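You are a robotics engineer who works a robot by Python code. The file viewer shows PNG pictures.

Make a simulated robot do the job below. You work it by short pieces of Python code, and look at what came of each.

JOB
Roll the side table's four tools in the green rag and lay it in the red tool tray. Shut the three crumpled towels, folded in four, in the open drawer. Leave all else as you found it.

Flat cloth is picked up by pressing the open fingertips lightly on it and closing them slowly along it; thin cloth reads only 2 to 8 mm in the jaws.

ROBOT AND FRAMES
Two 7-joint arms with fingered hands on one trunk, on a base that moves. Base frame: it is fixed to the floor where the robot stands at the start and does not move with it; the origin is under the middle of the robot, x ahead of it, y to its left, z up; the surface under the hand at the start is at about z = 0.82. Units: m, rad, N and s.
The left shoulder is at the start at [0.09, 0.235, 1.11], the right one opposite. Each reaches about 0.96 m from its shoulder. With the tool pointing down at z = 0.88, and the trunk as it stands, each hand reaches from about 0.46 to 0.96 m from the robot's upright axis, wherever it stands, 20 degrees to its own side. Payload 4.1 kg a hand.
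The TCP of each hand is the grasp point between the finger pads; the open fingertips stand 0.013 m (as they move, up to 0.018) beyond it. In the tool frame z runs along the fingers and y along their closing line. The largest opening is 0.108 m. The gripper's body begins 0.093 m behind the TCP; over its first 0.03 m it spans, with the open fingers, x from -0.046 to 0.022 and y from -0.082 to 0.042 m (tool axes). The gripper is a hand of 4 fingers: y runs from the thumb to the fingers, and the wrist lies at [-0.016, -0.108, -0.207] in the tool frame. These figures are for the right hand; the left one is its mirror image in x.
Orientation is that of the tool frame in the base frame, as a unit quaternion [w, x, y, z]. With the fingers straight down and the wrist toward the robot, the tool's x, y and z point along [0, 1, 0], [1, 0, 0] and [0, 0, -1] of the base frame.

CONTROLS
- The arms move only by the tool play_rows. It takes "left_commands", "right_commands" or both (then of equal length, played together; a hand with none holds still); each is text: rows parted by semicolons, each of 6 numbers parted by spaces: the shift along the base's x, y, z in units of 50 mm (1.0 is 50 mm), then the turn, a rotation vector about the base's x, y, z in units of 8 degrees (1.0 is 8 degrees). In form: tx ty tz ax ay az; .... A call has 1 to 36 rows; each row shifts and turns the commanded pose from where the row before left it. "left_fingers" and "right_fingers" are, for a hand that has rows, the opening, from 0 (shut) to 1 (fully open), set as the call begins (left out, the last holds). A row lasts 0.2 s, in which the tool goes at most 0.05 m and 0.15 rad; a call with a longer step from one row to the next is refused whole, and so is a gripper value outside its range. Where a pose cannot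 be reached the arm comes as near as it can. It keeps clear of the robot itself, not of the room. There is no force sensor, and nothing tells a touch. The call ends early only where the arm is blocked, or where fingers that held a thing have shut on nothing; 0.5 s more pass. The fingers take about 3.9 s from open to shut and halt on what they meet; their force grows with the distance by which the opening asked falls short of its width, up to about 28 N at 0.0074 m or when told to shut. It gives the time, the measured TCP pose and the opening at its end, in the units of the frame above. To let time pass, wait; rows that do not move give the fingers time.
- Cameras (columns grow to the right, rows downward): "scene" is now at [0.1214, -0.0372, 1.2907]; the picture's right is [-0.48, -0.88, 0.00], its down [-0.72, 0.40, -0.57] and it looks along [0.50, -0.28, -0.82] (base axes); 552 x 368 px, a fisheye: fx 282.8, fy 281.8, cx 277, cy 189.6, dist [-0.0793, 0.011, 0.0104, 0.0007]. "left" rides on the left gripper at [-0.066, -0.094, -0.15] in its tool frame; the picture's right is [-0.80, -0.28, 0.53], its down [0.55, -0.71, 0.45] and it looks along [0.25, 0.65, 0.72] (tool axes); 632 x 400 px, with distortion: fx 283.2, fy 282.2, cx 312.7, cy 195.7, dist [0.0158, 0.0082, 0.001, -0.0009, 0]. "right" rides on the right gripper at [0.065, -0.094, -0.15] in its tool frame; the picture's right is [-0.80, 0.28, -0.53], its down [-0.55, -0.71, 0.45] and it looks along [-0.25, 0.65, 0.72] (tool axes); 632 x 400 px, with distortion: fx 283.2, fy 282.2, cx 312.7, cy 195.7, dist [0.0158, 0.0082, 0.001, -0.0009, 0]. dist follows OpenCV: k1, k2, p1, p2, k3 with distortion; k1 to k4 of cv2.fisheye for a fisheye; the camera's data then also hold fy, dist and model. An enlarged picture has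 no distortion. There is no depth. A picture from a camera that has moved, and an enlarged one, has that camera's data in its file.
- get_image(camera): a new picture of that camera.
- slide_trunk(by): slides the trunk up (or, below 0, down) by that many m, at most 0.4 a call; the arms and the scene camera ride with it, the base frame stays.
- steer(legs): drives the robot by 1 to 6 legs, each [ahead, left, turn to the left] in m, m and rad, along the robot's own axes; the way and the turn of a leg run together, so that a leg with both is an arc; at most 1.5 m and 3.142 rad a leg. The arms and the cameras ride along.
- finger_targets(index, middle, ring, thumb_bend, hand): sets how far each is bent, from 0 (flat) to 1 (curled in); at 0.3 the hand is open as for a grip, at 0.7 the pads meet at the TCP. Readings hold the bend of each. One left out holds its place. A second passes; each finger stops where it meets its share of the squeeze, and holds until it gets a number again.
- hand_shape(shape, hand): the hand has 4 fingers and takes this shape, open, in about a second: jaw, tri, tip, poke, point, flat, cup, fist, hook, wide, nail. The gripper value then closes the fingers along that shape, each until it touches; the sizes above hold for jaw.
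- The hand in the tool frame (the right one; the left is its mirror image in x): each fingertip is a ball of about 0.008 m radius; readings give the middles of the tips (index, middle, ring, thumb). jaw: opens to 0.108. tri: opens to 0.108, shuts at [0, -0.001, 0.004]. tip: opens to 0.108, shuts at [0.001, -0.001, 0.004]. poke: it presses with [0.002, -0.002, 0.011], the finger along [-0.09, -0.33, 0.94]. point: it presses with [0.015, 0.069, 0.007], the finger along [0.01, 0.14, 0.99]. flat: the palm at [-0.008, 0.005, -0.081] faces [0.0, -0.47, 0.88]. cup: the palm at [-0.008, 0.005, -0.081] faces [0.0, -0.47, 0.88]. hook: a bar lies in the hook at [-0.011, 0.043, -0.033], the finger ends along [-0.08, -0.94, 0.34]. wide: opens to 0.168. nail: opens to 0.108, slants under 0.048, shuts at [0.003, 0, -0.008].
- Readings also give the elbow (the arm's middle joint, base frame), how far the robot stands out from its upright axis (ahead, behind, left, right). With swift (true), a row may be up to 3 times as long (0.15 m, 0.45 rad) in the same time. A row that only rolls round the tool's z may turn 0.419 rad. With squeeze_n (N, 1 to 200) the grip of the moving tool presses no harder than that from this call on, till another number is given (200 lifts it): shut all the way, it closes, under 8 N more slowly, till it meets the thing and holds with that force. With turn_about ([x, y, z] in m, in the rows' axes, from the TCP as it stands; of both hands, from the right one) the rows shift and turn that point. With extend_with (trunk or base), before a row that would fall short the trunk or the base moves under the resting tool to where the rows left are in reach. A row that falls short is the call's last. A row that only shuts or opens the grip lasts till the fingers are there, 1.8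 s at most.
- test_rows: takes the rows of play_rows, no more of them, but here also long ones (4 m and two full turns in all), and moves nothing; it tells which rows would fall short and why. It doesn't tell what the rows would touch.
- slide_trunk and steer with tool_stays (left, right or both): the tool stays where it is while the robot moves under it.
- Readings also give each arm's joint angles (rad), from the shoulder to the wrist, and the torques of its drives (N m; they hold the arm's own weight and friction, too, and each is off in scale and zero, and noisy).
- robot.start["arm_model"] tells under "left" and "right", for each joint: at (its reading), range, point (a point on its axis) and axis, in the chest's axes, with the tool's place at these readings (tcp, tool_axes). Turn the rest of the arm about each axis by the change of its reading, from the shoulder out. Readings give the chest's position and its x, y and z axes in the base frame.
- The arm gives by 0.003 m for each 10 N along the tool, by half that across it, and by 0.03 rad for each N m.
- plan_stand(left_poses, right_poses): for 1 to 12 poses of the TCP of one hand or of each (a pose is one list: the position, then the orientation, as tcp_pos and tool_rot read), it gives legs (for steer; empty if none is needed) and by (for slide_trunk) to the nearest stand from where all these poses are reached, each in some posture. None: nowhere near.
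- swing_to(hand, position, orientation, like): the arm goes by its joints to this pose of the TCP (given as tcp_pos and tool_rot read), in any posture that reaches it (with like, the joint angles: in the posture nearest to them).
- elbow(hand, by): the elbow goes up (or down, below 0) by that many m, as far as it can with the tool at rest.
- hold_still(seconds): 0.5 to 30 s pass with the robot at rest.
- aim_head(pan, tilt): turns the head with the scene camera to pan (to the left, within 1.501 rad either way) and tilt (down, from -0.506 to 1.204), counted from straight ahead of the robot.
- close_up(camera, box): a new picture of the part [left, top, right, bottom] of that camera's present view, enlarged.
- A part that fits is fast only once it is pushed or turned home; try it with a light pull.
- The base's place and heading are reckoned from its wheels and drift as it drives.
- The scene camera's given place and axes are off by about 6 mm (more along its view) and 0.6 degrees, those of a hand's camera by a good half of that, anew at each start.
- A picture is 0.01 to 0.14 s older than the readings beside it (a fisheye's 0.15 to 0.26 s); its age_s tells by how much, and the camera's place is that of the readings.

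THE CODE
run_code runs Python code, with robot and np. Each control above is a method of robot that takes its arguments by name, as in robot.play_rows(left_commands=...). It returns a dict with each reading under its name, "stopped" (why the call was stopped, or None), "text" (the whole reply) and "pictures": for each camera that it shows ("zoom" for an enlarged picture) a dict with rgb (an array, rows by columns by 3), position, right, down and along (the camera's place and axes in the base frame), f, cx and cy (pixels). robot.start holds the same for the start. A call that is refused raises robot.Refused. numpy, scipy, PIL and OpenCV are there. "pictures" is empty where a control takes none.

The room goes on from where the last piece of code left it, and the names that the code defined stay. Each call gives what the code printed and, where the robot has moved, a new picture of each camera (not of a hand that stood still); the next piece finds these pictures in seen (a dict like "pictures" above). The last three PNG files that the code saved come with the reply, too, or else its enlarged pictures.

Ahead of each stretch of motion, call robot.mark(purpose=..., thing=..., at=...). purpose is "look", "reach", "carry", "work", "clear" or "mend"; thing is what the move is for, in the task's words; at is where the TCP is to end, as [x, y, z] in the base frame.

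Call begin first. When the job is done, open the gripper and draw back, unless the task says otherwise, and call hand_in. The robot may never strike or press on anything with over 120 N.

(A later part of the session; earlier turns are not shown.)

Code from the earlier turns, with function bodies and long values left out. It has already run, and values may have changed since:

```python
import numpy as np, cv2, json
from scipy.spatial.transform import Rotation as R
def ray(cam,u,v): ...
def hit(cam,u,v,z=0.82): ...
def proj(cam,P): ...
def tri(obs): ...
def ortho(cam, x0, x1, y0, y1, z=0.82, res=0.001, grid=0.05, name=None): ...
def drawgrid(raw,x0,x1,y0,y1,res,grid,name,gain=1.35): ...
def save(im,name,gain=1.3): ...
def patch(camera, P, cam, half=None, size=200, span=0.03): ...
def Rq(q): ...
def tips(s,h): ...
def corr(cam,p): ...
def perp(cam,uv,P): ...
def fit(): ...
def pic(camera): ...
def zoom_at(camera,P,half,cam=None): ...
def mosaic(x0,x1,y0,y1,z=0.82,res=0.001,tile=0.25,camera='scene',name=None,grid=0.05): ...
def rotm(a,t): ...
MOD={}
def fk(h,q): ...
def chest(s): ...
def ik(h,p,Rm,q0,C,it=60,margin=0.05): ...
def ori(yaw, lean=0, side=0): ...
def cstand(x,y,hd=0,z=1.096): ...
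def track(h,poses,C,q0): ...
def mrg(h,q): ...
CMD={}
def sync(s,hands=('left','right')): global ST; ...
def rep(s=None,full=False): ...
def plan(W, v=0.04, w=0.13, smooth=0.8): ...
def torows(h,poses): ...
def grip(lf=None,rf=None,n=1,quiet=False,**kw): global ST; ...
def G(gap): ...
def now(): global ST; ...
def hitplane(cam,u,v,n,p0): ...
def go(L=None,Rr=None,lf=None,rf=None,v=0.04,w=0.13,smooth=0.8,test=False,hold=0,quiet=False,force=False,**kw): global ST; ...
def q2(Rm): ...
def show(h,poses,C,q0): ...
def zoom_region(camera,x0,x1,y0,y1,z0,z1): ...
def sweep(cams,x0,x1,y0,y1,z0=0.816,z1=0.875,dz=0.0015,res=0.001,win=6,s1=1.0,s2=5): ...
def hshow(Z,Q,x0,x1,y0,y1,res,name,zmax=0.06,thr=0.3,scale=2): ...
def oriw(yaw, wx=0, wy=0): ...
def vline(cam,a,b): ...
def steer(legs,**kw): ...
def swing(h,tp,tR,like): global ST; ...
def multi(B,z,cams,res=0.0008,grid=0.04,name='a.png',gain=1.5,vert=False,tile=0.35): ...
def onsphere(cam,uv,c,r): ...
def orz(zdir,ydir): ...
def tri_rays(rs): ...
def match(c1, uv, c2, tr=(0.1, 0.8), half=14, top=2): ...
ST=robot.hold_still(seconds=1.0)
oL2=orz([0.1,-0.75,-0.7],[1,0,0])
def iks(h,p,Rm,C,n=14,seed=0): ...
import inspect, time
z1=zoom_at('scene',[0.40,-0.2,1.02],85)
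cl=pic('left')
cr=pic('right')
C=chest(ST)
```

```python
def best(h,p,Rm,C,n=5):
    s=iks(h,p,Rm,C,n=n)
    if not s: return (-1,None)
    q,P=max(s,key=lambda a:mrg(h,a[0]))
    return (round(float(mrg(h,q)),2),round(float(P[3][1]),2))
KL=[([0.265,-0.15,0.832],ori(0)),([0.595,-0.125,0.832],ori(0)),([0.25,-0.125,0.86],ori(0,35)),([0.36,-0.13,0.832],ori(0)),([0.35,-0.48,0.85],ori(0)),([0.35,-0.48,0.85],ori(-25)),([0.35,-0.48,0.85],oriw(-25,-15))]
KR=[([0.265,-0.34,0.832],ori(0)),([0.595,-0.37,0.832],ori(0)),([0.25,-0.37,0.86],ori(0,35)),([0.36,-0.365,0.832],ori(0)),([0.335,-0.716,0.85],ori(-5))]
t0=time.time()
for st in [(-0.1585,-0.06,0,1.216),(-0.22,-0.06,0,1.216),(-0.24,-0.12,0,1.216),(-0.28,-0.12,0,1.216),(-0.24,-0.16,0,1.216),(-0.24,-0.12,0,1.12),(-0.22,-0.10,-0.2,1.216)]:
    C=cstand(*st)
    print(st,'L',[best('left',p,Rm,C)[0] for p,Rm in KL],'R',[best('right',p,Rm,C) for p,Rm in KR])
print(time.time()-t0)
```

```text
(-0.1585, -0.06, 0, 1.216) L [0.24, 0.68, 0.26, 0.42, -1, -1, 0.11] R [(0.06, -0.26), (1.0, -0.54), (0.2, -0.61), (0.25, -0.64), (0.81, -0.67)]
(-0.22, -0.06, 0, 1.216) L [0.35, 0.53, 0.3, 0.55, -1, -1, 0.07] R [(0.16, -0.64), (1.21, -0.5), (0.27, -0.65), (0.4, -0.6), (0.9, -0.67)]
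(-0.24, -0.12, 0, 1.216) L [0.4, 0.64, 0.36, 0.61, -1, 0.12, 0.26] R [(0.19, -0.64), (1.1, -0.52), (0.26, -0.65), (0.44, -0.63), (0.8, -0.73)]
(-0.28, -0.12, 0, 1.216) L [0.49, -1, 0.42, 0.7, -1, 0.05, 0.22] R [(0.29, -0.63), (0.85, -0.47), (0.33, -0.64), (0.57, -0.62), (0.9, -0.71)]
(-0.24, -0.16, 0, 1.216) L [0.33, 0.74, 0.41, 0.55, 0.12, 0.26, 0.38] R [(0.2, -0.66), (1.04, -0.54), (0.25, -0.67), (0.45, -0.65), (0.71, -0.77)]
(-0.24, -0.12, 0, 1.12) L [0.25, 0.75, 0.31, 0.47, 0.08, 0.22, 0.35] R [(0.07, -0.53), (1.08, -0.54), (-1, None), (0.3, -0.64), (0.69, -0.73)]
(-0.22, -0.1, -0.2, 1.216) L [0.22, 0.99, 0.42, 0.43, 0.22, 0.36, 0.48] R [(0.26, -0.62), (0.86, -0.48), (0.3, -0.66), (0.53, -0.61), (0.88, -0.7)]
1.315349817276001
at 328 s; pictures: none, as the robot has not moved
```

```python
print(MOD['right']['rg'].round(2).tolist()); print(MOD['left']['rg'].round(2).tolist())
print([k for k in ST.keys()])
print(ST['text'][-900:])
C1=cstand(-0.24,-0.09,-0.2,1.216)
qL=ST['left_joint angles'];qR=ST['right_joint angles']
# base move with tools staying
for h,q in (('left',qL),('right',qR)):
    for f in np.linspace(0,1,6)[1:]:
        Cf=cstand(-0.1585+f*(-0.24+0.1585),-0.06+f*(-0.03),-0.2*f,1.216)
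        q,e,P=ik(h,CMD[h][0],CMD[h][1],q,Cf)
    print(h,np.round(q,2),e,np.round(P[3],2))
    if h=='left': qL1=q
    else: qR1=q
Ry=lambda a:R.from_euler('y',a,degrees=True).as_matrix()
PL=[([0.59,-0.122,1.19],oL2),([0.59,-0.122,1.15],oL2),([0.42,-0.122,0.99],Ry(-15)@oL2),([0.27,-0.122,0.85],Ry(-35)@oL2)]
PR=[([0.59,-0.368,1.19],ori(40,25)),([0.59,-0.368,1.15],ori(40,25)),([0.42,-0.368,0.99],ori(40,25)),([0.275,-0.368,0.85],ori(40,30))]
show('left',PL,C1,qL1);show('right',PR,C1,qR1)
```

```text
[[-1.15, 2.97], [-0.4, 2.57], [-2.57, 2.57], [0.03, 2.51], [-2.86, 2.86], [-2.01, 2.01], [-3.0, 3.0]]
[[-1.15, 2.97], [-0.4, 2.57], [-2.57, 2.57], [0.03, 2.51], [-2.86, 2.86], [-2.01, 2.01], [-3.0, 3.0]]
['stopped', 'text', 'time_s', 'left_tcp_pos', 'left_tool_rot', 'left_finger_gap', 'left_shape', 'left_bend', 'left_fingertips', 'left_joint angles', 'left_joint torques', 'left_elbow', 'right_tcp_pos', 'right_tool_rot', 'right_finger_gap', 'right_shape', 'right_bend', 'right_fingertips', 'right_joint angles', 'right_joint torques', 'right_elbow', "left joints allow a turn about the tool's z of", "right joints allow a turn about the tool's z of", 'trunk travel left (down, up)', 'robot x, y, heading', 'stands out', 'chest position', 'chest axes', 'head pan, tilt', 'pictures']
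[0.217, 0.405, 1.35]
right_tcp_pos: [0.4002, -0.3242, 1.2008]
right_tool_rot: [0.093, 0.412, 0.885, 0.195]
right_finger_gap: 0.0
right_shape: jaw
right_bend: [0.67, 0.72, 0.71, 0.73]
right_fingertips: [[0.0095, 0.0097, 0.0054], [-0.0105, 0.0021, 0.0024], [-0.0265, 0.0023, 0.0003], [0.0023, -0.0008, 0.0005]]
right_joint angles: [2.131, 1.765, -2.178, 2.054, -0.768, 0.3, 2.557]
right_joint torques: [11.64, -5.17, 8.87, -2.59, 1.05, -0.99, 0.08]
right_elbow: [-0.009, -0.644, 1.379]
left joints allow a turn about the tool's z of: [6.283, -2.269]
right joints allow a turn about the tool's z of: [0.0, -5.934]
trunk travel left (down, up): [-0.723, 0.217]
robot x, y, heading: [-0.1585, -0.0597, -0.005]
stands out: [0.6, 0.29, 0.54, 0.67]
chest position: [-0.1566, -0.0604, 1.2163]
chest axes: [[1.0, -0.0036, -0.0034], [0.0036, 1.0, 0.0009], [0.0034, -0.0009, 1.0]]
head pan, tilt: [-0.353, 0.902]
left [ 1.56  1.41 -1.48  2.33  0.7  -0.75  2.32] 1.8349344404563757e-05 [0.15 0.39 1.33]
right [ 1.88  1.24 -1.91  1.75 -0.43  0.23  2.31] 1.8005067494295405e-05 [-0.01 -0.64  1.39]
l [ 0.59 -0.12  1.19] err 0.000 [ 1.61  1.08 -1.57  1.66  1.02 -0.49  1.93] elb [0.23 0.29 1.32]
l [ 0.59 -0.12  1.15] err 0.000 [ 1.52  1.06 -1.54  1.66  0.89 -0.48  2.  ] elb [0.24 0.29 1.3 ]
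l [ 0.42 -0.12  0.99] err 0.000 [ 0.8   1.02 -1.23  2.07 -0.24 -0.8   2.38] elb [0.17 0.36 1.09]
l [ 0.27 -0.12  0.85] err 0.000 [ 0.23  0.78 -1.16  1.91 -1.3  -0.81  2.59] elb [0.02 0.35 0.94]
r [ 0.59 -0.37  1.19] err 0.000 [ 1.66  0.78 -1.75  0.81 -0.19  0.68  2.01] elb [ 0.12 -0.54  1.31]
r [ 0.59 -0.37  1.15] err 0.000 [ 1.59  0.78 -1.72  0.84 -0.19  0.63  1.96] elb [ 0.12 -0.55  1.29]
r [ 0.42 -0.37  0.99] err 0.000 [ 1.23  1.13 -1.57  1.64 -0.38  0.13  1.86] elb [ 0.01 -0.66  1.22]
r [ 0.28 -0.37  0.85] err 0.000 [ 0.45  1.12 -1.06  1.86 -0.57  0.04  1.54] elb [-0.14 -0.68  1.06]
at 328 s; pictures: none, as the robot has not moved
```

```python
robot.mark(purpose='carry',thing='green rag',at=[0.27,-0.245,0.85])
s=robot.steer(legs=[[-0.08,-0.035,-0.195]],tool_stays='both');ST=s;rep()
s=robot.aim_head(pan=-0.15,tilt=0.85);ST=s
cs=pic('scene');cl=pic('left');cr=pic('right')
z1=zoom_at('scene',[0.40,-0.2,0.98],85)
save(z1['rgb'],'z1.png')
```

```text
l [0.4026, -0.0873, 1.199] err [2.6, -2.3, -1.0] 0.3deg gap 0.0 q [1.62, 1.41, -1.56, 2.32, 0.67, -0.72, 2.35] elb [0.15, 0.39, 1.35]
r [0.3999, -0.3264, 1.2008] err [-0.1, -1.4, 0.8] 0.7deg gap 0.0 q [1.88, 1.25, -1.9, 1.74, -0.47, 0.25, 2.36] elb [-0.02, -0.63, 1.39]
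t 331.1 stopped None base [-0.2418, -0.0864, -0.202] chest z 1.216
at 332 s; pictures: scene, z1.png
```

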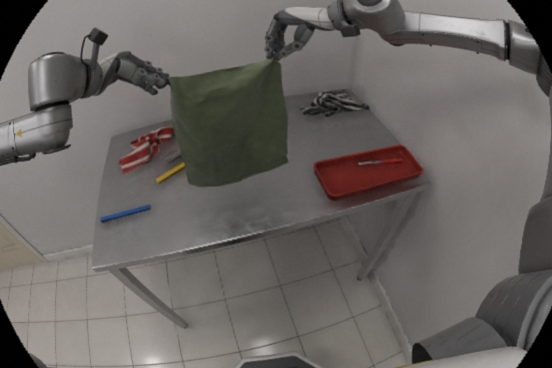

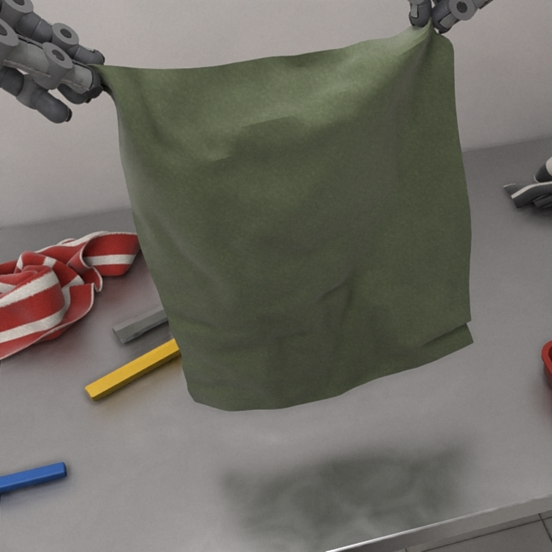

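```python
print(hitplane(z1,190,398,[1,0,0],[0.4,0,0]),hitplane(z1,473,342,[1,0,0],[0.4,0,0]),hitplane(z1,300,405,[1,0,0],[0.4,0,0]),hitplane(z1,452,42,[1,0,0],[0.4,0,0]))
zl=zoom_at('left',[0.40,-0.2,0.88],110)
save(zl,'zl.png',1.5)
save([cl,cr],'h.png',1.5)
```

```text
[ 0.4        -0.08197187  0.90977377] [ 0.4        -0.35616302  0.88460052] [ 0.4        -0.17571186  0.86248016] [ 0.4        -0.33070537  1.18206823]
at 332 s; pictures: zl.png, h.png
```

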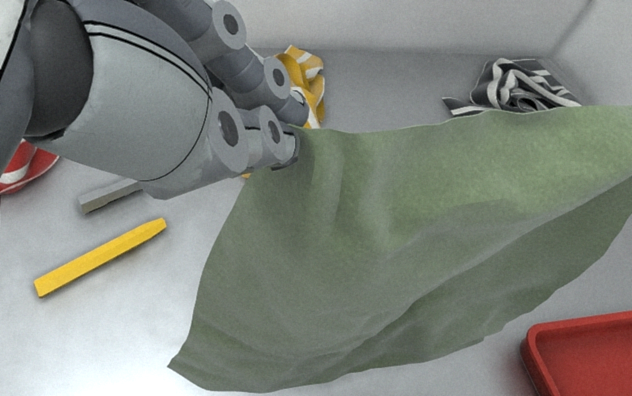

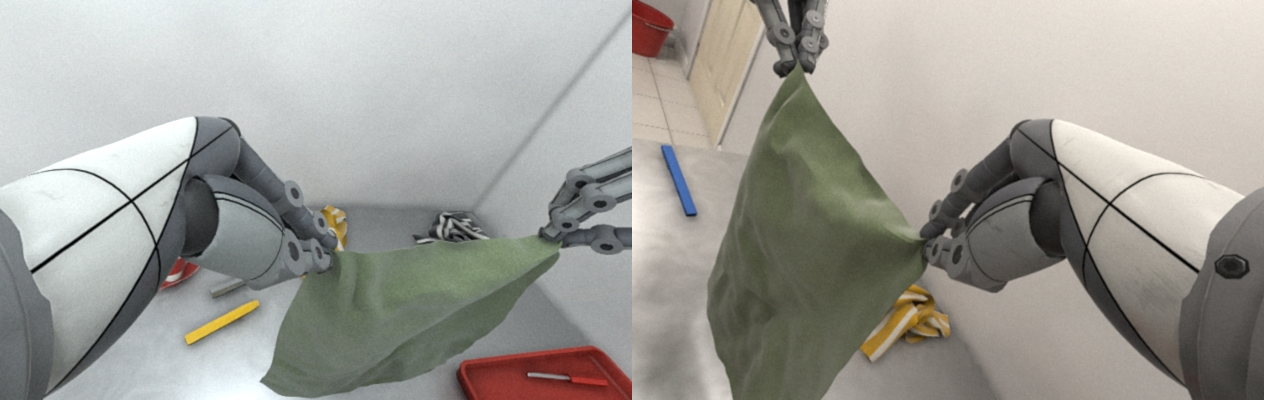

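```python
print(tri([(z1,190,398),(zl,167,366)]))
print(tri([(z1,473,342),(zl,487,338)]))
print(tri([(z1,467,324),(zl,503,330)]))
for uv in [(260,400),(330,385),(400,362),(300,300),(220,300),(400,280),(300,200)]:
    print(uv,match(z1,uv,zl,tr=(0.4,0.9)))
```

```text
(array([ 0.42325957, -0.08028714,  0.88677806]), [0.0005, 0.0005])
(array([ 0.39067702, -0.35311011,  0.89604399]), [0.0018, 0.0018])
(array([ 0.38537824, -0.34487969,  0.92921984]), [0.0038, 0.0038])
(260, 400) (array([ 0.4721, -0.1421,  0.8082]), 0.39)
(330, 385) (array([ 0.4018, -0.2079,  0.8767]), 0.89)
(400, 362) (array([ 0.3957, -0.2777,  0.8887]), 0.94)
(300, 300) (array([ 0.3906, -0.1929,  0.9972]), 0.5)
(220, 300) (array([ 0.5274, -0.1311,  0.9066]), 0.37)
(400, 280) (array([ 0.4952, -0.3124,  0.9038]), 0.37)
(300, 200) (array([ 0.3754, -0.204 ,  1.1   ]), 0.4)
at 332 s; pictures: none, as the robot has not moved
```

```python
print('punch tip',hit(zl,165,223,0.827),hit(zl,37,288,0.827))
yl,yr=-0.114,-0.362
robot.mark(purpose='carry',thing='green rag',at=[0.34,-0.24,0.92])
PL=[([0.60,yl,1.195],oL2,0.03),([0.612,yl,1.17],oL2,0.012),([0.592,yl,1.138],oL2,0.012),([0.50,yl,1.075],Ry(-6)@oL2,0.02),([0.40,yl,0.985],Ry(-16)@oL2,0.022),([0.34,yl,0.922],Ry(-25)@oL2,0.02)]
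PR=[([0.60,yr,1.195],ori(40,22),0.03),([0.612,yr,1.17],ori(40,22),0.012),([0.592,yr,1.138],ori(40,22),0.012),([0.50,yr,1.075],ori(40,20),0.02),([0.40,yr,0.985],ori(38,18),0.022),([0.345,yr,0.922],ori(36,18),0.02)]
C=chest(ST)
show('right',PR,C,ST['right_joint angles'])
go(PL,PR,test=True)
go(PL,PR)
im=mosaic(0.2,0.75,-0.5,0.05,0.821,0.0008,name='m.png')
```

```text
punch tip [ 0.57296947 -0.09869686  0.827     ] [0.52455906 0.02276887 0.827     ]
r [ 0.6  -0.36  1.2 ] err 0.000 [ 1.68  0.67 -1.79  0.59 -0.19  0.82  2.04] elb [ 0.14 -0.5   1.3 ]
r [ 0.61 -0.36  1.17] err 0.000 [ 1.64  0.6  -1.79  0.47 -0.16  0.85  1.99] elb [ 0.15 -0.48  1.28]
r [ 0.59 -0.36  1.14] err 0.000 [ 1.6   0.72 -1.74  0.73 -0.23  0.7   2.  ] elb [ 0.13 -0.52  1.28]
r [ 0.5  -0.36  1.08] err 0.000 [ 1.55  0.98 -1.74  1.28 -0.38  0.4   2.08] elb [ 0.07 -0.6   1.29]
r [ 0.4  -0.36  0.98] err 0.000 [ 1.45  1.14 -1.82  1.66 -0.5   0.11  2.12] elb [ 0.02 -0.65  1.27]
r [ 0.34 -0.36  0.92] err 0.000 [ 1.31  1.18 -1.83  1.81 -0.56 -0.07  2.08] elb [-0.01 -0.66  1.24]
31 rows: every row is in reach
l [0.3416, -0.1177, 0.9214] err [1.6, -3.7, -0.6] 0.2deg gap 0.0 q [0.61, 0.96, -1.34, 2.07, -0.77, -0.92, 2.55] elb [0.13, 0.36, 1.03]
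r [0.3438, -0.3647, 0.9229] err [-1.2, -2.7, 0.9] 0.7deg gap 0.0 q [1.33, 1.19, -1.85, 1.84, -0.54, -0.1, 2.07] elb [-0.01, -0.67, 1.25]
t 339.8 stopped None base [-0.2418, -0.0864, -0.202] chest z 1.2154
at 340 s; pictures: scene, right, left, m.png
```

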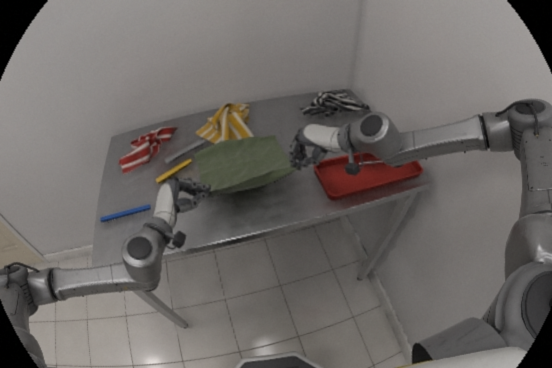

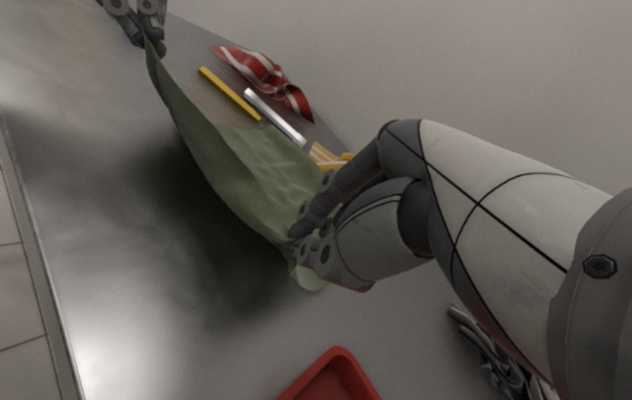

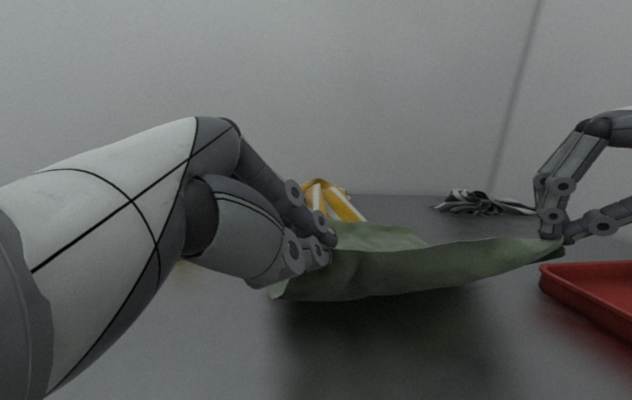

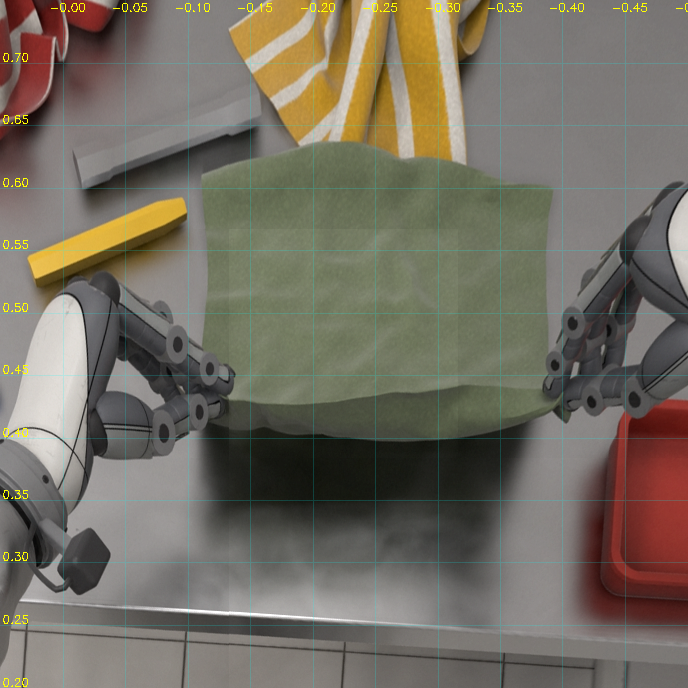

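```python
robot.mark(purpose='carry',thing='green rag',at=[0.28,-0.24,0.85])
PL=[([0.30,yl,0.88],Ry(-30)@oL2,0.014),([0.277,yl,0.857],Ry(-33)@oL2,0.01)]
PR=[([0.303,yr,0.875],ori(34,16),0.014),([0.279,yr,0.846],ori(32,15),0.01)]
go(PL,PR)
im=mosaic(0.2,0.75,-0.5,0.05,0.821,0.0008,name='m.png')
```

```text
l [0.2784, -0.1175, 0.8563] err [1.4, -3.5, -0.7] 0.4deg gap 0.0 q [0.44, 0.87, -1.39, 1.95, -1.16, -0.98, 2.65] elb [0.08, 0.36, 0.98]
r [0.2788, -0.3645, 0.8465] err [-0.2, -2.5, 0.5] 0.6deg gap 0.0 q [1.24, 1.18, -1.97, 1.95, -0.6, -0.33, 2.08] elb [-0.02, -0.67, 1.22]
t 342.8 stopped None base [-0.2418, -0.0864, -0.202] chest z 1.2137
at 343 s; pictures: scene, right, left, m.png
```

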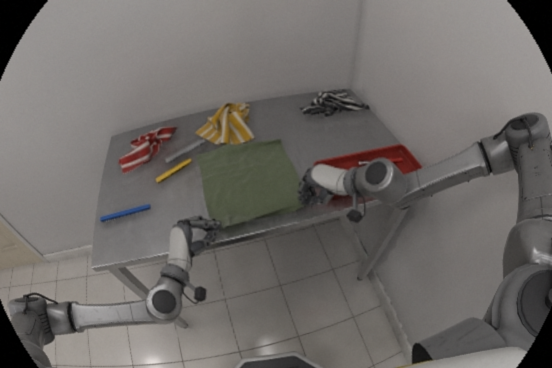

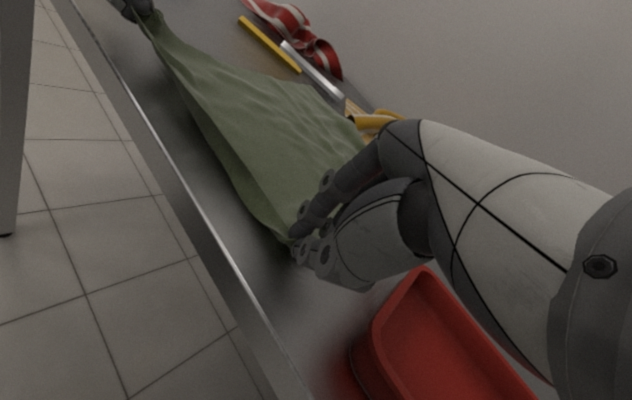

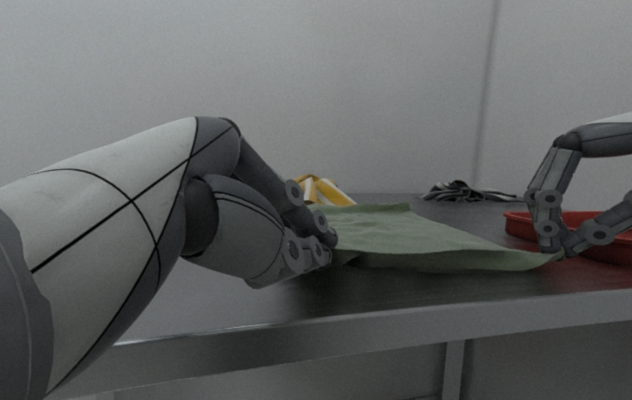

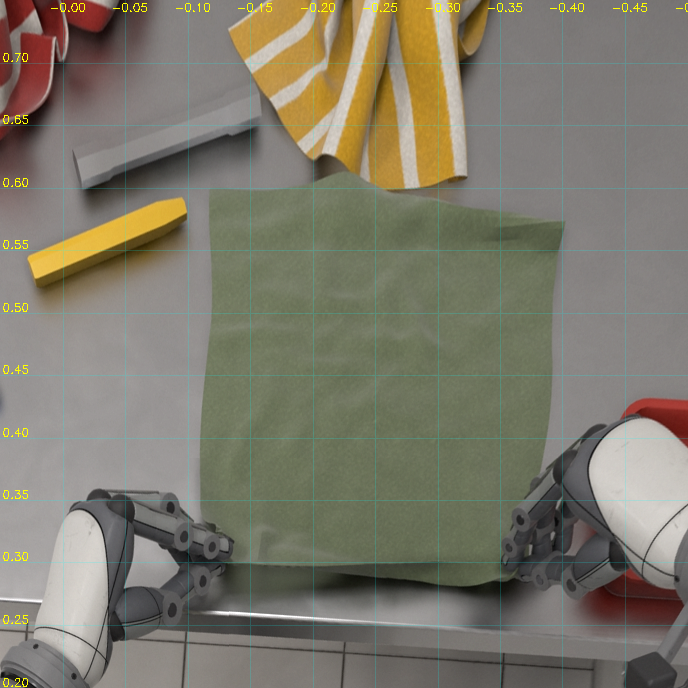

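```python
robot.mark(purpose='clear',thing='green rag',at=[0.26,-0.24,0.89])
grip(G(0.028),G(0.028),quiet=True)
oLa=CMD['left'][1];oRa=CMD['right'][1]
PL=[([0.258,-0.092,0.868],oLa,0.014),([0.27,-0.07,0.93],R.from_rotvec(0.2*R.from_matrix(ori(18)@oLa.T).as_rotvec()).as_matrix()@oLa,0.03)]
PR=[([0.265,-0.372,0.87],oRa,0.014),([0.275,-0.40,0.935],ori(25,10),0.03)]
go(PL,PR,quiet=True)
robot.mark(purpose='reach',thing='box spanner and screwdriver',at=[0.62,-0.085,0.91])
PL=[([0.61,-0.085,0.915],ori(18))]
PR=[([0.338,-0.675,0.915],ori(-13))]
C=chest(ST);show('left',PL,C,ST['left_joint angles']);show('right',PR,C,ST['right_joint angles'])
go(PL,PR,lf=G(0.042),rf=G(0.032))
```

```text
l [ 0.61 -0.08  0.92] err 0.000 [ 1.28  0.56 -1.34  1.17  0.78 -1.29  1.54] elb [0.27 0.15 1.15]
r [ 0.34 -0.68  0.92] err 0.000 [ 1.68  1.3  -2.41  1.68  0.63 -0.24  1.63] elb [-0.04 -0.67  1.33]
l [0.6121, -0.0885, 0.9136] err [2.1, -3.5, -1.4] 0.5deg gap 0.0395 q [1.28, 0.57, -1.35, 1.19, 0.79, -1.29, 1.55] elb [0.27, 0.15, 1.16]
r [0.3371, -0.678, 0.915] err [-0.9, -3.0, 0.0] 0.9deg gap 0.0319 q [1.58, 1.36, -2.2, 1.74, 0.77, -0.37, 1.41] elb [-0.06, -0.68, 1.32]
t 349.2 stopped None base [-0.2418, -0.0864, -0.202] chest z 1.2155
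at 349 s; pictures: scene, right, left
```

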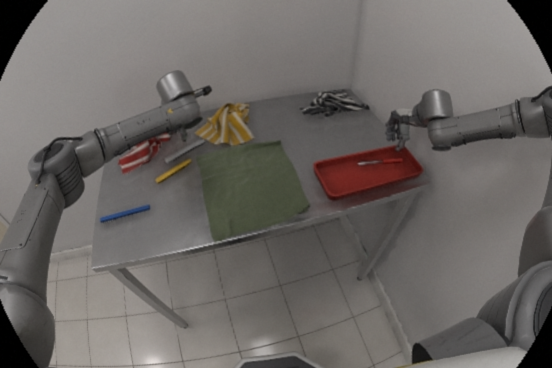

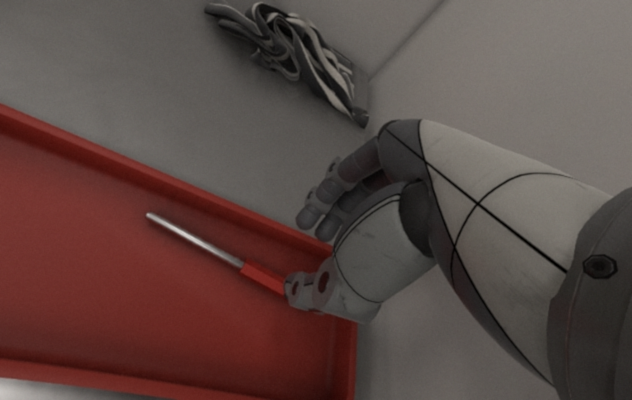

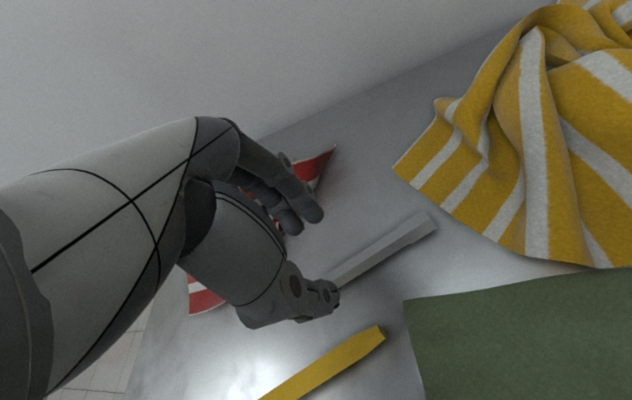

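```python
multi((0.49,0.70,-0.2,0.06),0.83,['scene','left'],res=0.0005,grid=0.02,name='a.png')
multi((0.27,0.43,-0.8,-0.54),0.832,['scene','right'],res=0.0005,grid=0.02,name='b.png')
im=mosaic(0.2,0.65,-0.45,0.27,0.821,0.0007,name='m.png')
```

```text
at 349 s; pictures: a.png, b.png, m.png
```

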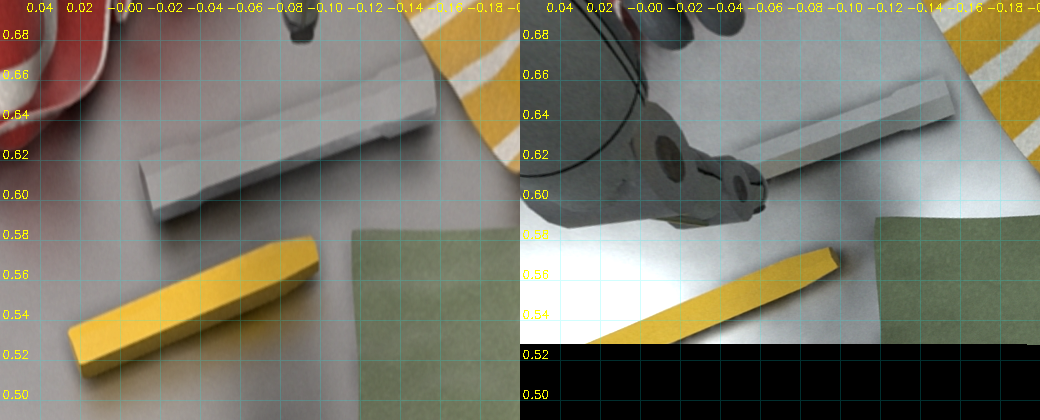

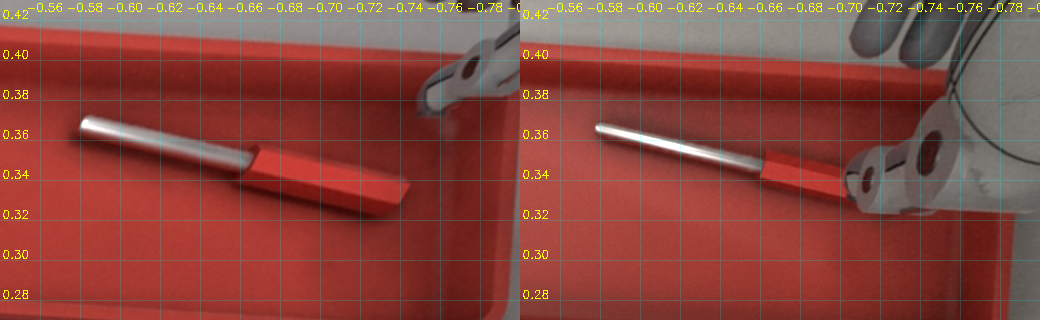

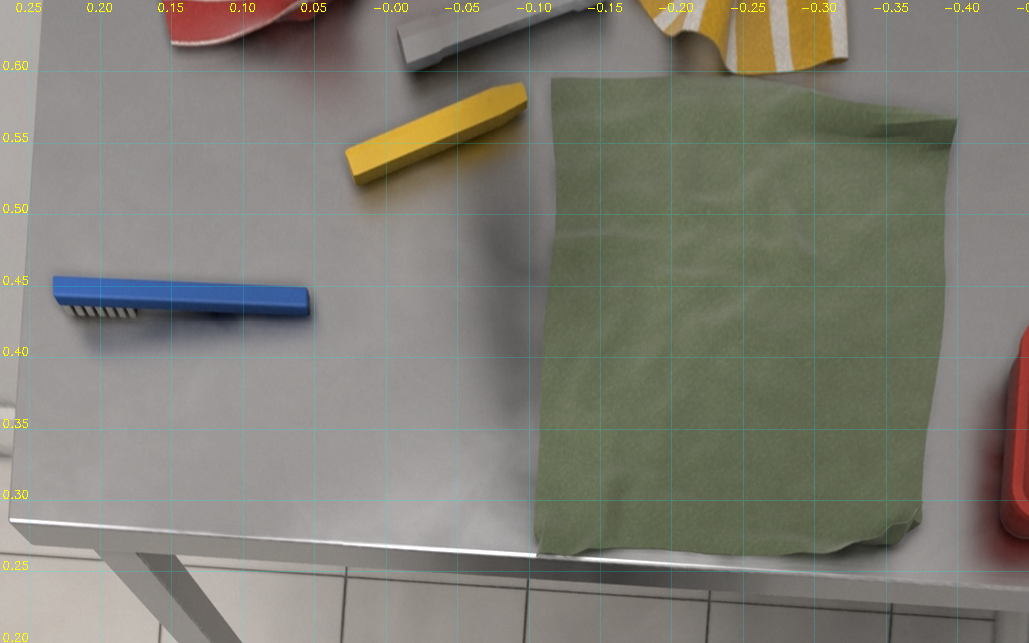

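```python
sync(ST)
robot.mark(purpose='reach',thing='box spanner and screwdriver',at=[0.626,-0.083,0.835])
go([([0.626,-0.083,0.865],ori(18.2),0.025),([0.626,-0.083,0.8348],ori(18.2),0.012)],[([0.3438,-0.6795,0.868],ori(-12.5),0.025),([0.3438,-0.6795,0.838],ori(-12.5),0.012)])
grip(0,0,squeeze_n=10)
robot.mark(purpose='carry',thing='box spanner and screwdriver',at=[0.355,-0.2455,0.837])
go([([0.622,-0.083,0.88],ori(18.2),0.018)],[([0.3438,-0.6795,0.895],ori(-12.5),0.018)])
save([zoom_at('left',CMD['left'][0],130),zoom_at('right',CMD['right'][0],130)],'z.png',1.6)
```

```text
STOPPED None time_s: 351.8
left_tcp_pos: [0.626, -0.0828, 0.8351]
left_tool_rot: [0.0, 0.584, 0.812, 0.0]
left_finger_gap: 0.0395
left_shape: jaw
left_bend: [0.54, 0.54, 0.54, 0.55]
left_fingertips: [[-0.0095, 0.0278, 0.0041], [0.0092, 0.0287, 0.0041], [0.0274, 0.0295, 0.0007], [0.0014, -0.0291, 0.0024]]
left_jo
l [0.626, -0.0828, 0.8351] err [0.0, 0.2, 0.3] 0.4deg gap 0.0395 q [1.21, 0.44, -1.38, 0.94, 0.74, -1.14, 1.52] elb [0.26, 0.11, 1.11]
r [0.3466, -0.679, 0.8503] err [2.8, 0.5, 12.3] 2.2deg gap 0.0319 q [1.3, 1.3, -1.99, 1.6, 0.54, -0.34, 1.53] elb [-0.05, -0.69, 1.25]
t 351.8 stopped None base [-0.2418, -0.0864, -0.202] chest z 1.2156
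Traceback (most recent call last):
  File "code133", line 3, in <module>
    go([([0.626,-0.083,0.865],ori(18.2),0.025),([0.626,-0.083,0.8348],ori(18.2),0.012)],[([0.3438,-0.6795,0.868],ori(-12.5),0.025),([0.3438,-0.6795,0.838],ori(-12.5),0.012)])
    ~~^^^^^^^^^^^^^^^^^^^^^^^^^^^^^^^^^^^^^^^^^^^^^^^^^^^^^^^^^^^^^^^^^^^^^^^^^^^^^^^^^^^^^^^^^^^^^^^^^^^^^^^^^^^^^^^^^^^^^^^^^^^^^^^^^^^^^^^^^^^^^^^^^^^^^^^^^^^^^^^^^^^^^^^^
  File "code33", line 28, in go
    print('STOPPED',s['stopped'],s['text'][:300]);rep();sync(s,list(W));raise RuntimeError('stopped or short')
                                                                        ^^^^^^^^^^^^^^^^^^^^^^^^^^^^^^^^^^^^^^
RuntimeError: stopped or short
at 352 s; pictures: scene, right, left
```

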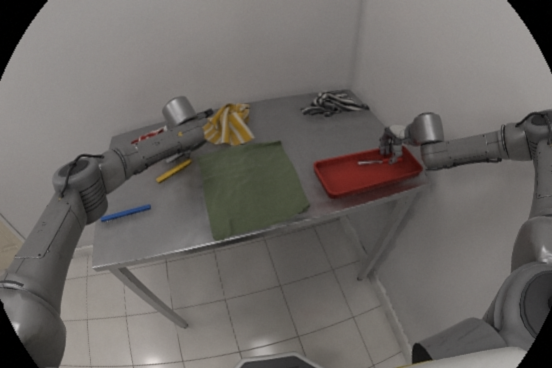

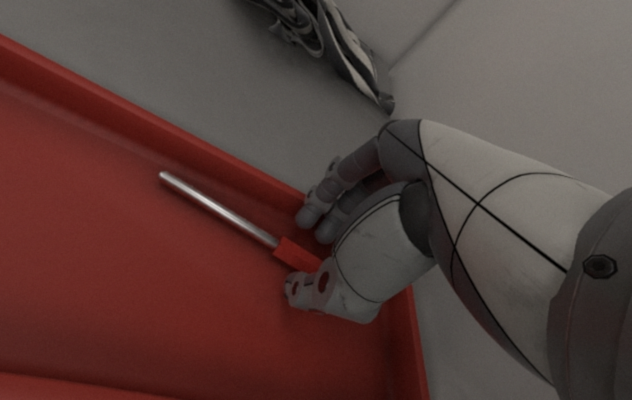

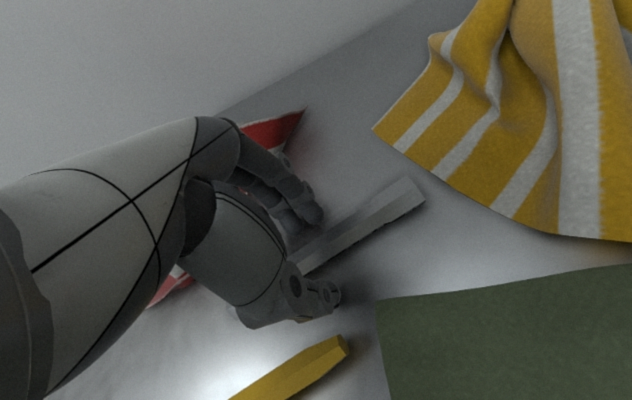

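```python
print(ST['text'][-1500:])
s=robot.get_image(camera='right');print(s['text'][:1500])
```

```text
time_s: 351.8
left_tcp_pos: [0.626, -0.0828, 0.8351]
left_tool_rot: [0.0, 0.584, 0.812, 0.0]
left_finger_gap: 0.0395
left_shape: jaw
left_bend: [0.54, 0.54, 0.54, 0.55]
left_fingertips: [[-0.0095, 0.0278, 0.0041], [0.0092, 0.0287, 0.0041], [0.0274, 0.0295, 0.0007], [0.0014, -0.0291, 0.0024]]
left_joint angles: [1.206, 0.44, -1.382, 0.937, 0.738, -1.136, 1.522]
left_joint torques: [30.26, 7.2, 5.4, 2.76, -1.33, 0.02, 0.07]
left_elbow: [0.259, 0.113, 1.111]
right_tcp_pos: [0.3466, -0.679, 0.8503]
right_tool_rot: [0.018, 0.78, 0.626, 0.007]
right_finger_gap: 0.0319
right_shape: jaw
right_bend: [0.58, 0.59, 0.58, 0.58]
right_fingertips: [[0.0088, 0.0241, 0.0043], [-0.0099, 0.0227, 0.0034], [-0.0278, 0.0233, -0.0002], [-0.0011, -0.023, 0.0027]]
right_joint angles: [1.295, 1.299, -1.993, 1.599, 0.538, -0.34, 1.527]
right_joint torques: [6.97, 4.89, 0.5, -0.71, 0.54, -0.42, 0.01]
right_elbow: [-0.051, -0.686, 1.25]
left joints allow a turn about the tool's z of: [1.047, -0.349]
right joints allow a turn about the tool's z of: [2.443, -1.396]
trunk travel left (down, up): [-0.723, 0.217]
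robot x, y, heading: [-0.2418, -0.0864, -0.202]
stands out: [0.91, 0.29, 0.37, 0.63]
chest position: [-0.2405, -0.0854, 1.2156]
chest axes: [[0.9792, -0.2028, -0.0018], [0.2028, 0.9792, -0.0003], [0.0018, -0.0001, 1.0]]
head pan, tilt: [-0.148, 0.85]
taken
at 352 s; pictures: none, as the robot has not moved
```

```python
save([zoom_at('scene',[0.35,-0.69,0.87],32),zoom_at('right',[0.35,-0.68,0.85],110)],'z.png',1.8)
multi((0.22,0.45,-0.82,-0.38),0.853,['scene'],res=0.0006,grid=0.02,name='b.png')
```

```text
at 352 s; pictures: z.png, b.png
```

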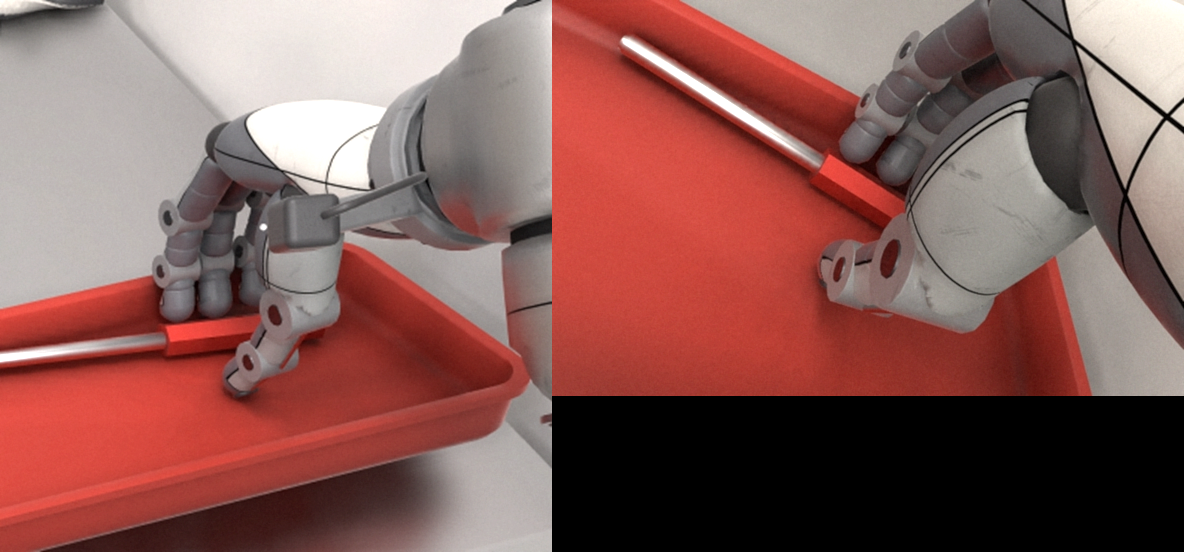

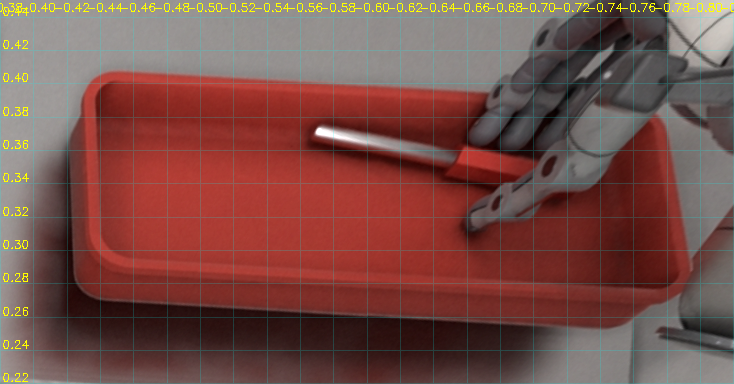

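```python
robot.mark(purpose='mend',thing='red tool tray',at=[0.336,-0.68,0.885])
CMD['right']=(np.array([0.3438,-0.6795,0.838]),ori(-12.5))
try:
    go([(CMD['left'][0],CMD['left'][1])],[([0.338,-0.6795,0.885],ori(-12.5),0.006)],lf=0,squeeze_n=10)
except RuntimeError as e: print(e)
rep(full=True)
multi((0.22,0.45,-0.82,-0.38),0.853,['scene'],res=0.0006,grid=0.02,name='b.png')
multi((0.27,0.43,-0.8,-0.54),0.832,['scene','right'],res=0.0005,grid=0.02,name='a.png')
```

```text
l [0.6262, -0.0836, 0.8347] err [0.2, -0.8, -0.4] 0.1deg gap 0.011 q [1.2, 0.45, -1.38, 0.96, 0.73, -1.14, 1.53] elb [0.26, 0.12, 1.11]
r [0.3379, -0.678, 0.885] err [-0.1, 1.5, 0.0] 0.5deg gap 0.0331 q [1.47, 1.34, -2.14, 1.69, 0.67, -0.34, 1.45] elb [-0.06, -0.68, 1.29]
t 355.4 stopped None base [-0.2418, -0.0864, -0.202] chest z 1.2164
l [0.6262, -0.0836, 0.8347] err [0.2, -0.8, -0.4] 0.1deg gap 0.011 q [1.2, 0.45, -1.38, 0.96, 0.73, -1.14, 1.53] elb [0.26, 0.12, 1.11]
   tips [[-0.0089, 0.0117, 0.0043], [0.0092, 0.0116, 0.0038], [0.0281, 0.0111, -0.0002], [-0.0004, -0.0185, 0.003]] bend [0.66, 0.67, 0.68, 0.64] tq [29.93, 6.49, 5.36, 2.2, -1.1, -0.09, -0.04]
r [0.3379, -0.678, 0.885] err [-0.1, 1.5, 0.0] 0.5deg gap 0.0331 q [1.47, 1.34, -2.14, 1.69, 0.67, -0.34, 1.45] elb [-0.06, -0.68, 1.29]
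   tips [[0.0088, 0.0241, 0.0043], [-0.0102, 0.0241, 0.0043], [-0.0278, 0.0233, -0.0002], [-0.0018, -0.0253, 0.0022]] bend [0.58, 0.58, 0.58, 0.57] tq [17.85, 8.06, 7.6, -2.24, -0.56, 0.16, 0.06]
t 355.4 stopped None base [-0.2418, -0.0864, -0.202] chest z 1.2164
at 355 s; pictures: scene, right, left, b.png, a.png
```

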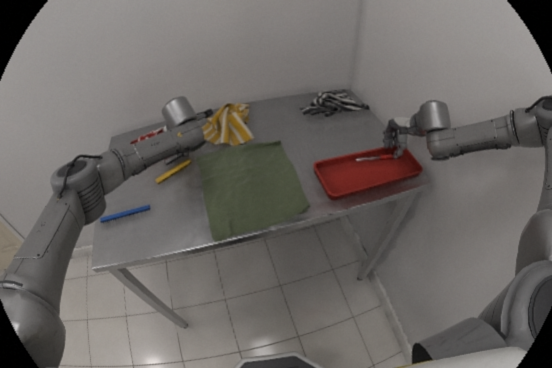

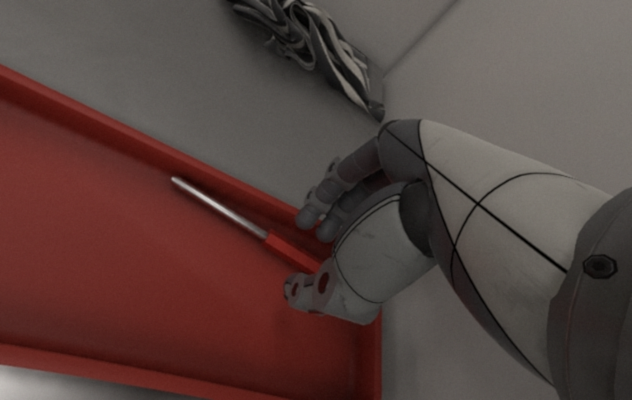

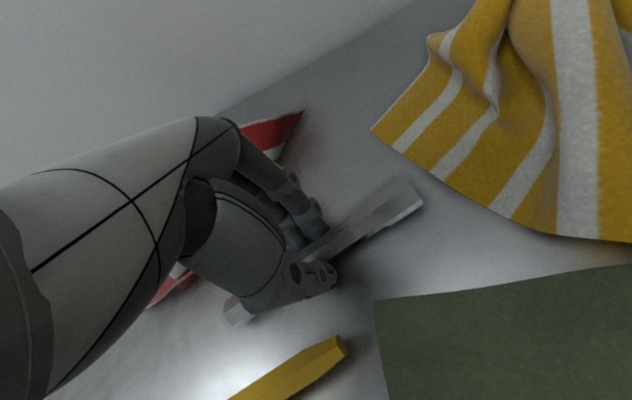

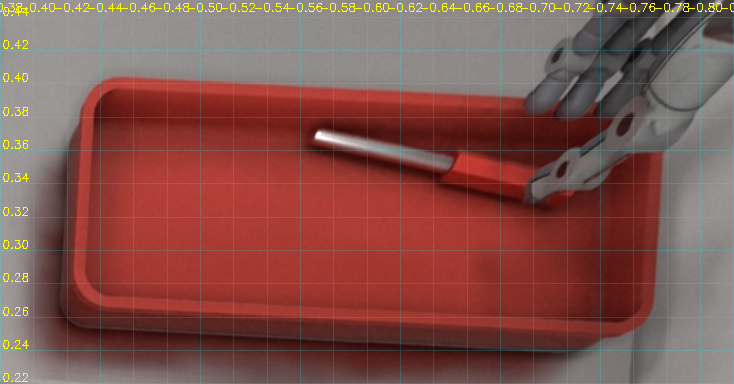

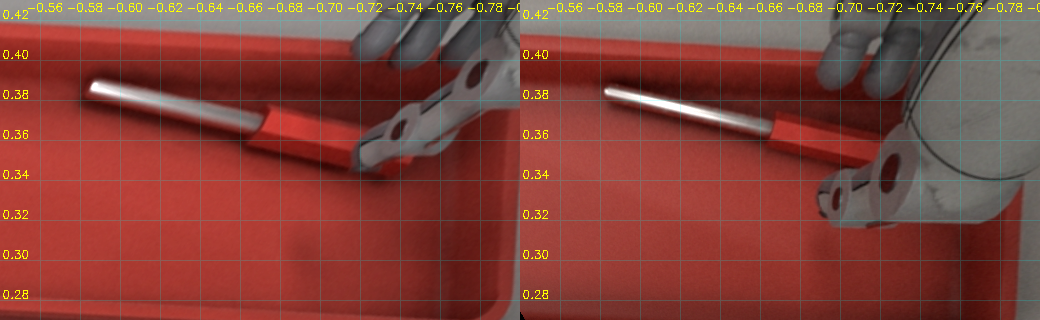

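```python
za=zoom_at('scene',[0.345,-0.69,0.905],24);zb=zoom_at('right',[0.34,-0.68,0.895],100)
save(za,'a.png',1.8);save(zb,'b.png',1.8)
```

```text
at 355 s; pictures: a.png, b.png
```

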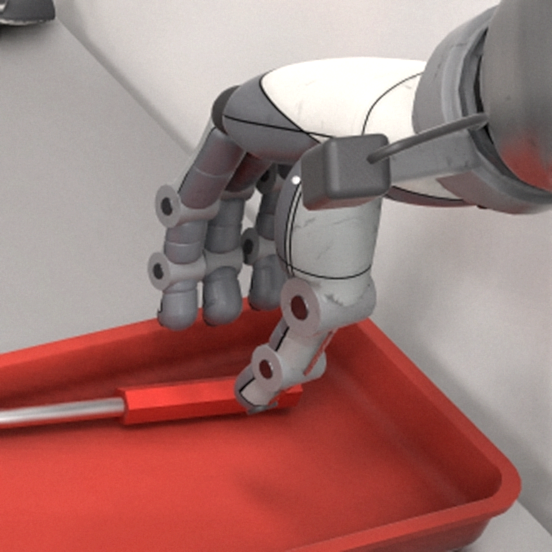

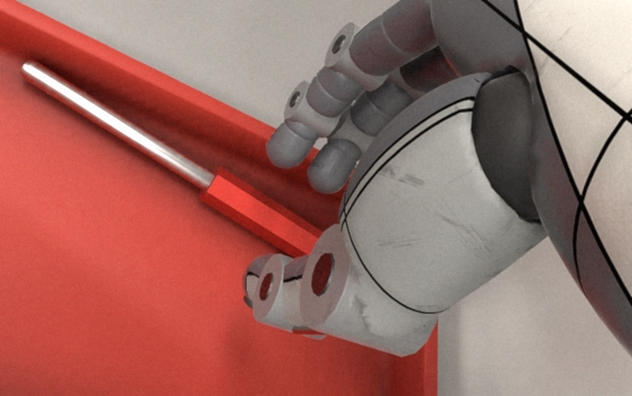

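```python
p0=np.array(ST['right_tcp_pos']);Rr0=Rq(ST['right_tool_rot']).as_matrix()
for n,a,b in [('DIP',(158,271),(294,100)),('PIP',(166,207),(339,44)),('tip',(175,312),(285,150)),('thIP',(266,369),(265,287)),('thMP',(299,306),(322,274))]:
    p,e=tri([(za,*a),(zb,*b)]);print(n,np.round(Rr0.T@(p-p0),4),e)
print('handle start',tri([(za,125,407),(zb,209,186)]))
for uv in [(60,75),(150,120),(240,160)]:
    pass
multi((0.32,0.42,-0.78,-0.56),0.853,['scene','right'],res=0.0004,grid=0.01,name='a.png',gain=1.8)
multi((0.32,0.42,-0.78,-0.56),0.824,['scene','right'],res=0.0004,grid=0.01,name='b.png',gain=1.8)
```

```text
DIP [ 0.0204  0.0288 -0.016 ] [0.0013, 0.0013]
PIP [ 0.0205  0.0389 -0.0389] [0.0013, 0.0013]
tip [ 0.0122  0.02   -0.0017] [0.0013, 0.0013]
thIP [ 0.0109 -0.0378 -0.0239] [0.0002, 0.0002]
thMP [ 0.0169 -0.0469 -0.0622] [0.0001, 0.0001]
handle start (array([ 0.36044895, -0.66293118,  0.83925397]), [0.0003, 0.0003])
at 355 s; pictures: a.png, b.png
```

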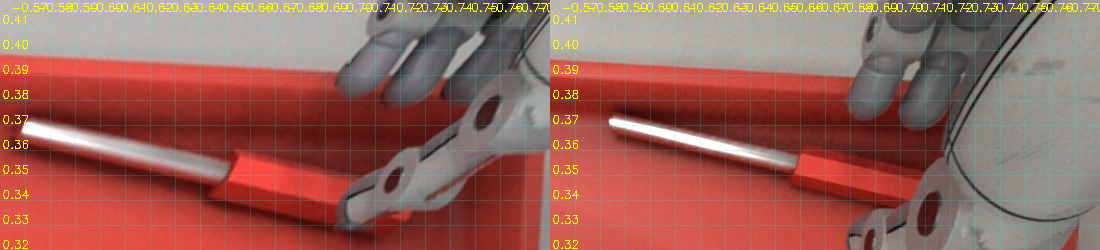

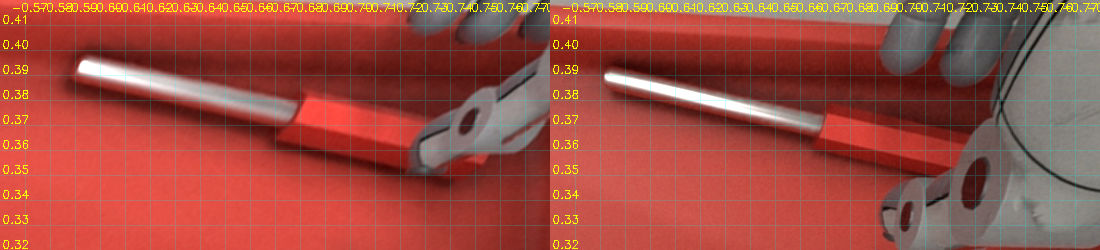

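```python
robot.mark(purpose='carry',thing='box spanner',at=[0.355,-0.2455,0.86])
PL=[([0.622,-0.083,0.875],ori(18.2),0.018),([0.36,-0.243,0.885],ori(-3),0.04),([0.357,-0.2455,0.852],ori(-3),0.014)]
PR=[([0.339,-0.684,0.885],ori(-12,3)),([0.3455,-0.70,0.875],ori(-8,16),0.012),([0.3455,-0.70,0.851],ori(-8,16),0.008)]
go(PL,PR,rf=G(0.025));rep(full=True)
za=zoom_at('scene',[0.345,-0.69,0.865],24);zb=zoom_at('right',[0.35,-0.69,0.85],100)
save([za,zb],'a.png',1.8)
multi((0.24,0.44,-0.42,-0.08),0.848,['scene','left'],res=0.0006,grid=0.02,name='b.png',gain=1.5)
```

```text
l [0.3564, -0.2457, 0.8521] err [-0.6, -0.2, 0.1] 0.3deg gap 0.0114 q [1.16, 0.44, -1.47, 1.81, 0.53, -1.56, 1.84] elb [0.25, 0.12, 1.09]
r [0.3458, -0.699, 0.8509] err [0.3, 1.0, -0.1] 0.3deg gap 0.027 q [0.82, 1.35, -1.44, 1.53, -0.04, -0.25, 1.74] elb [-0.12, -0.71, 1.18]
t 359.0 stopped None base [-0.2418, -0.0864, -0.202] chest z 1.2152
l [0.3564, -0.2457, 0.8521] err [-0.6, -0.2, 0.1] 0.3deg gap 0.0114 q [1.16, 0.44, -1.47, 1.81, 0.53, -1.56, 1.84] elb [0.25, 0.12, 1.09]
   tips [[-0.0089, 0.0117, 0.0043], [0.01, 0.0112, 0.0042], [0.0284, 0.01, 0.0002], [-0.0004, -0.0185, 0.003]] bend [0.66, 0.67, 0.68, 0.63] tq [25.24, 3.16, 8.1, 4.91, -1.53, -0.25, 0.04]
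r [0.3458, -0.699, 0.8509] err [0.3, 1.0, -0.1] 0.3deg gap 0.027 q [0.82, 1.35, -1.44, 1.53, -0.04, -0.25, 1.74] elb [-0.12, -0.71, 1.18]
   tips [[0.0092, 0.0197, 0.004], [-0.0103, 0.02, 0.0038], [-0.0279, 0.0202, 0.0003], [-0.001, -0.0213, 0.0031]] bend [0.61, 0.61, 0.61, 0.6] tq [15.73, 16.59, 8.86, -0.33, -0.25, -0.21, 0.07]
t 359.0 stopped None base [-0.2418, -0.0864, -0.202] chest z 1.2152
at 359 s; pictures: scene, right, left, a.png, b.png
```

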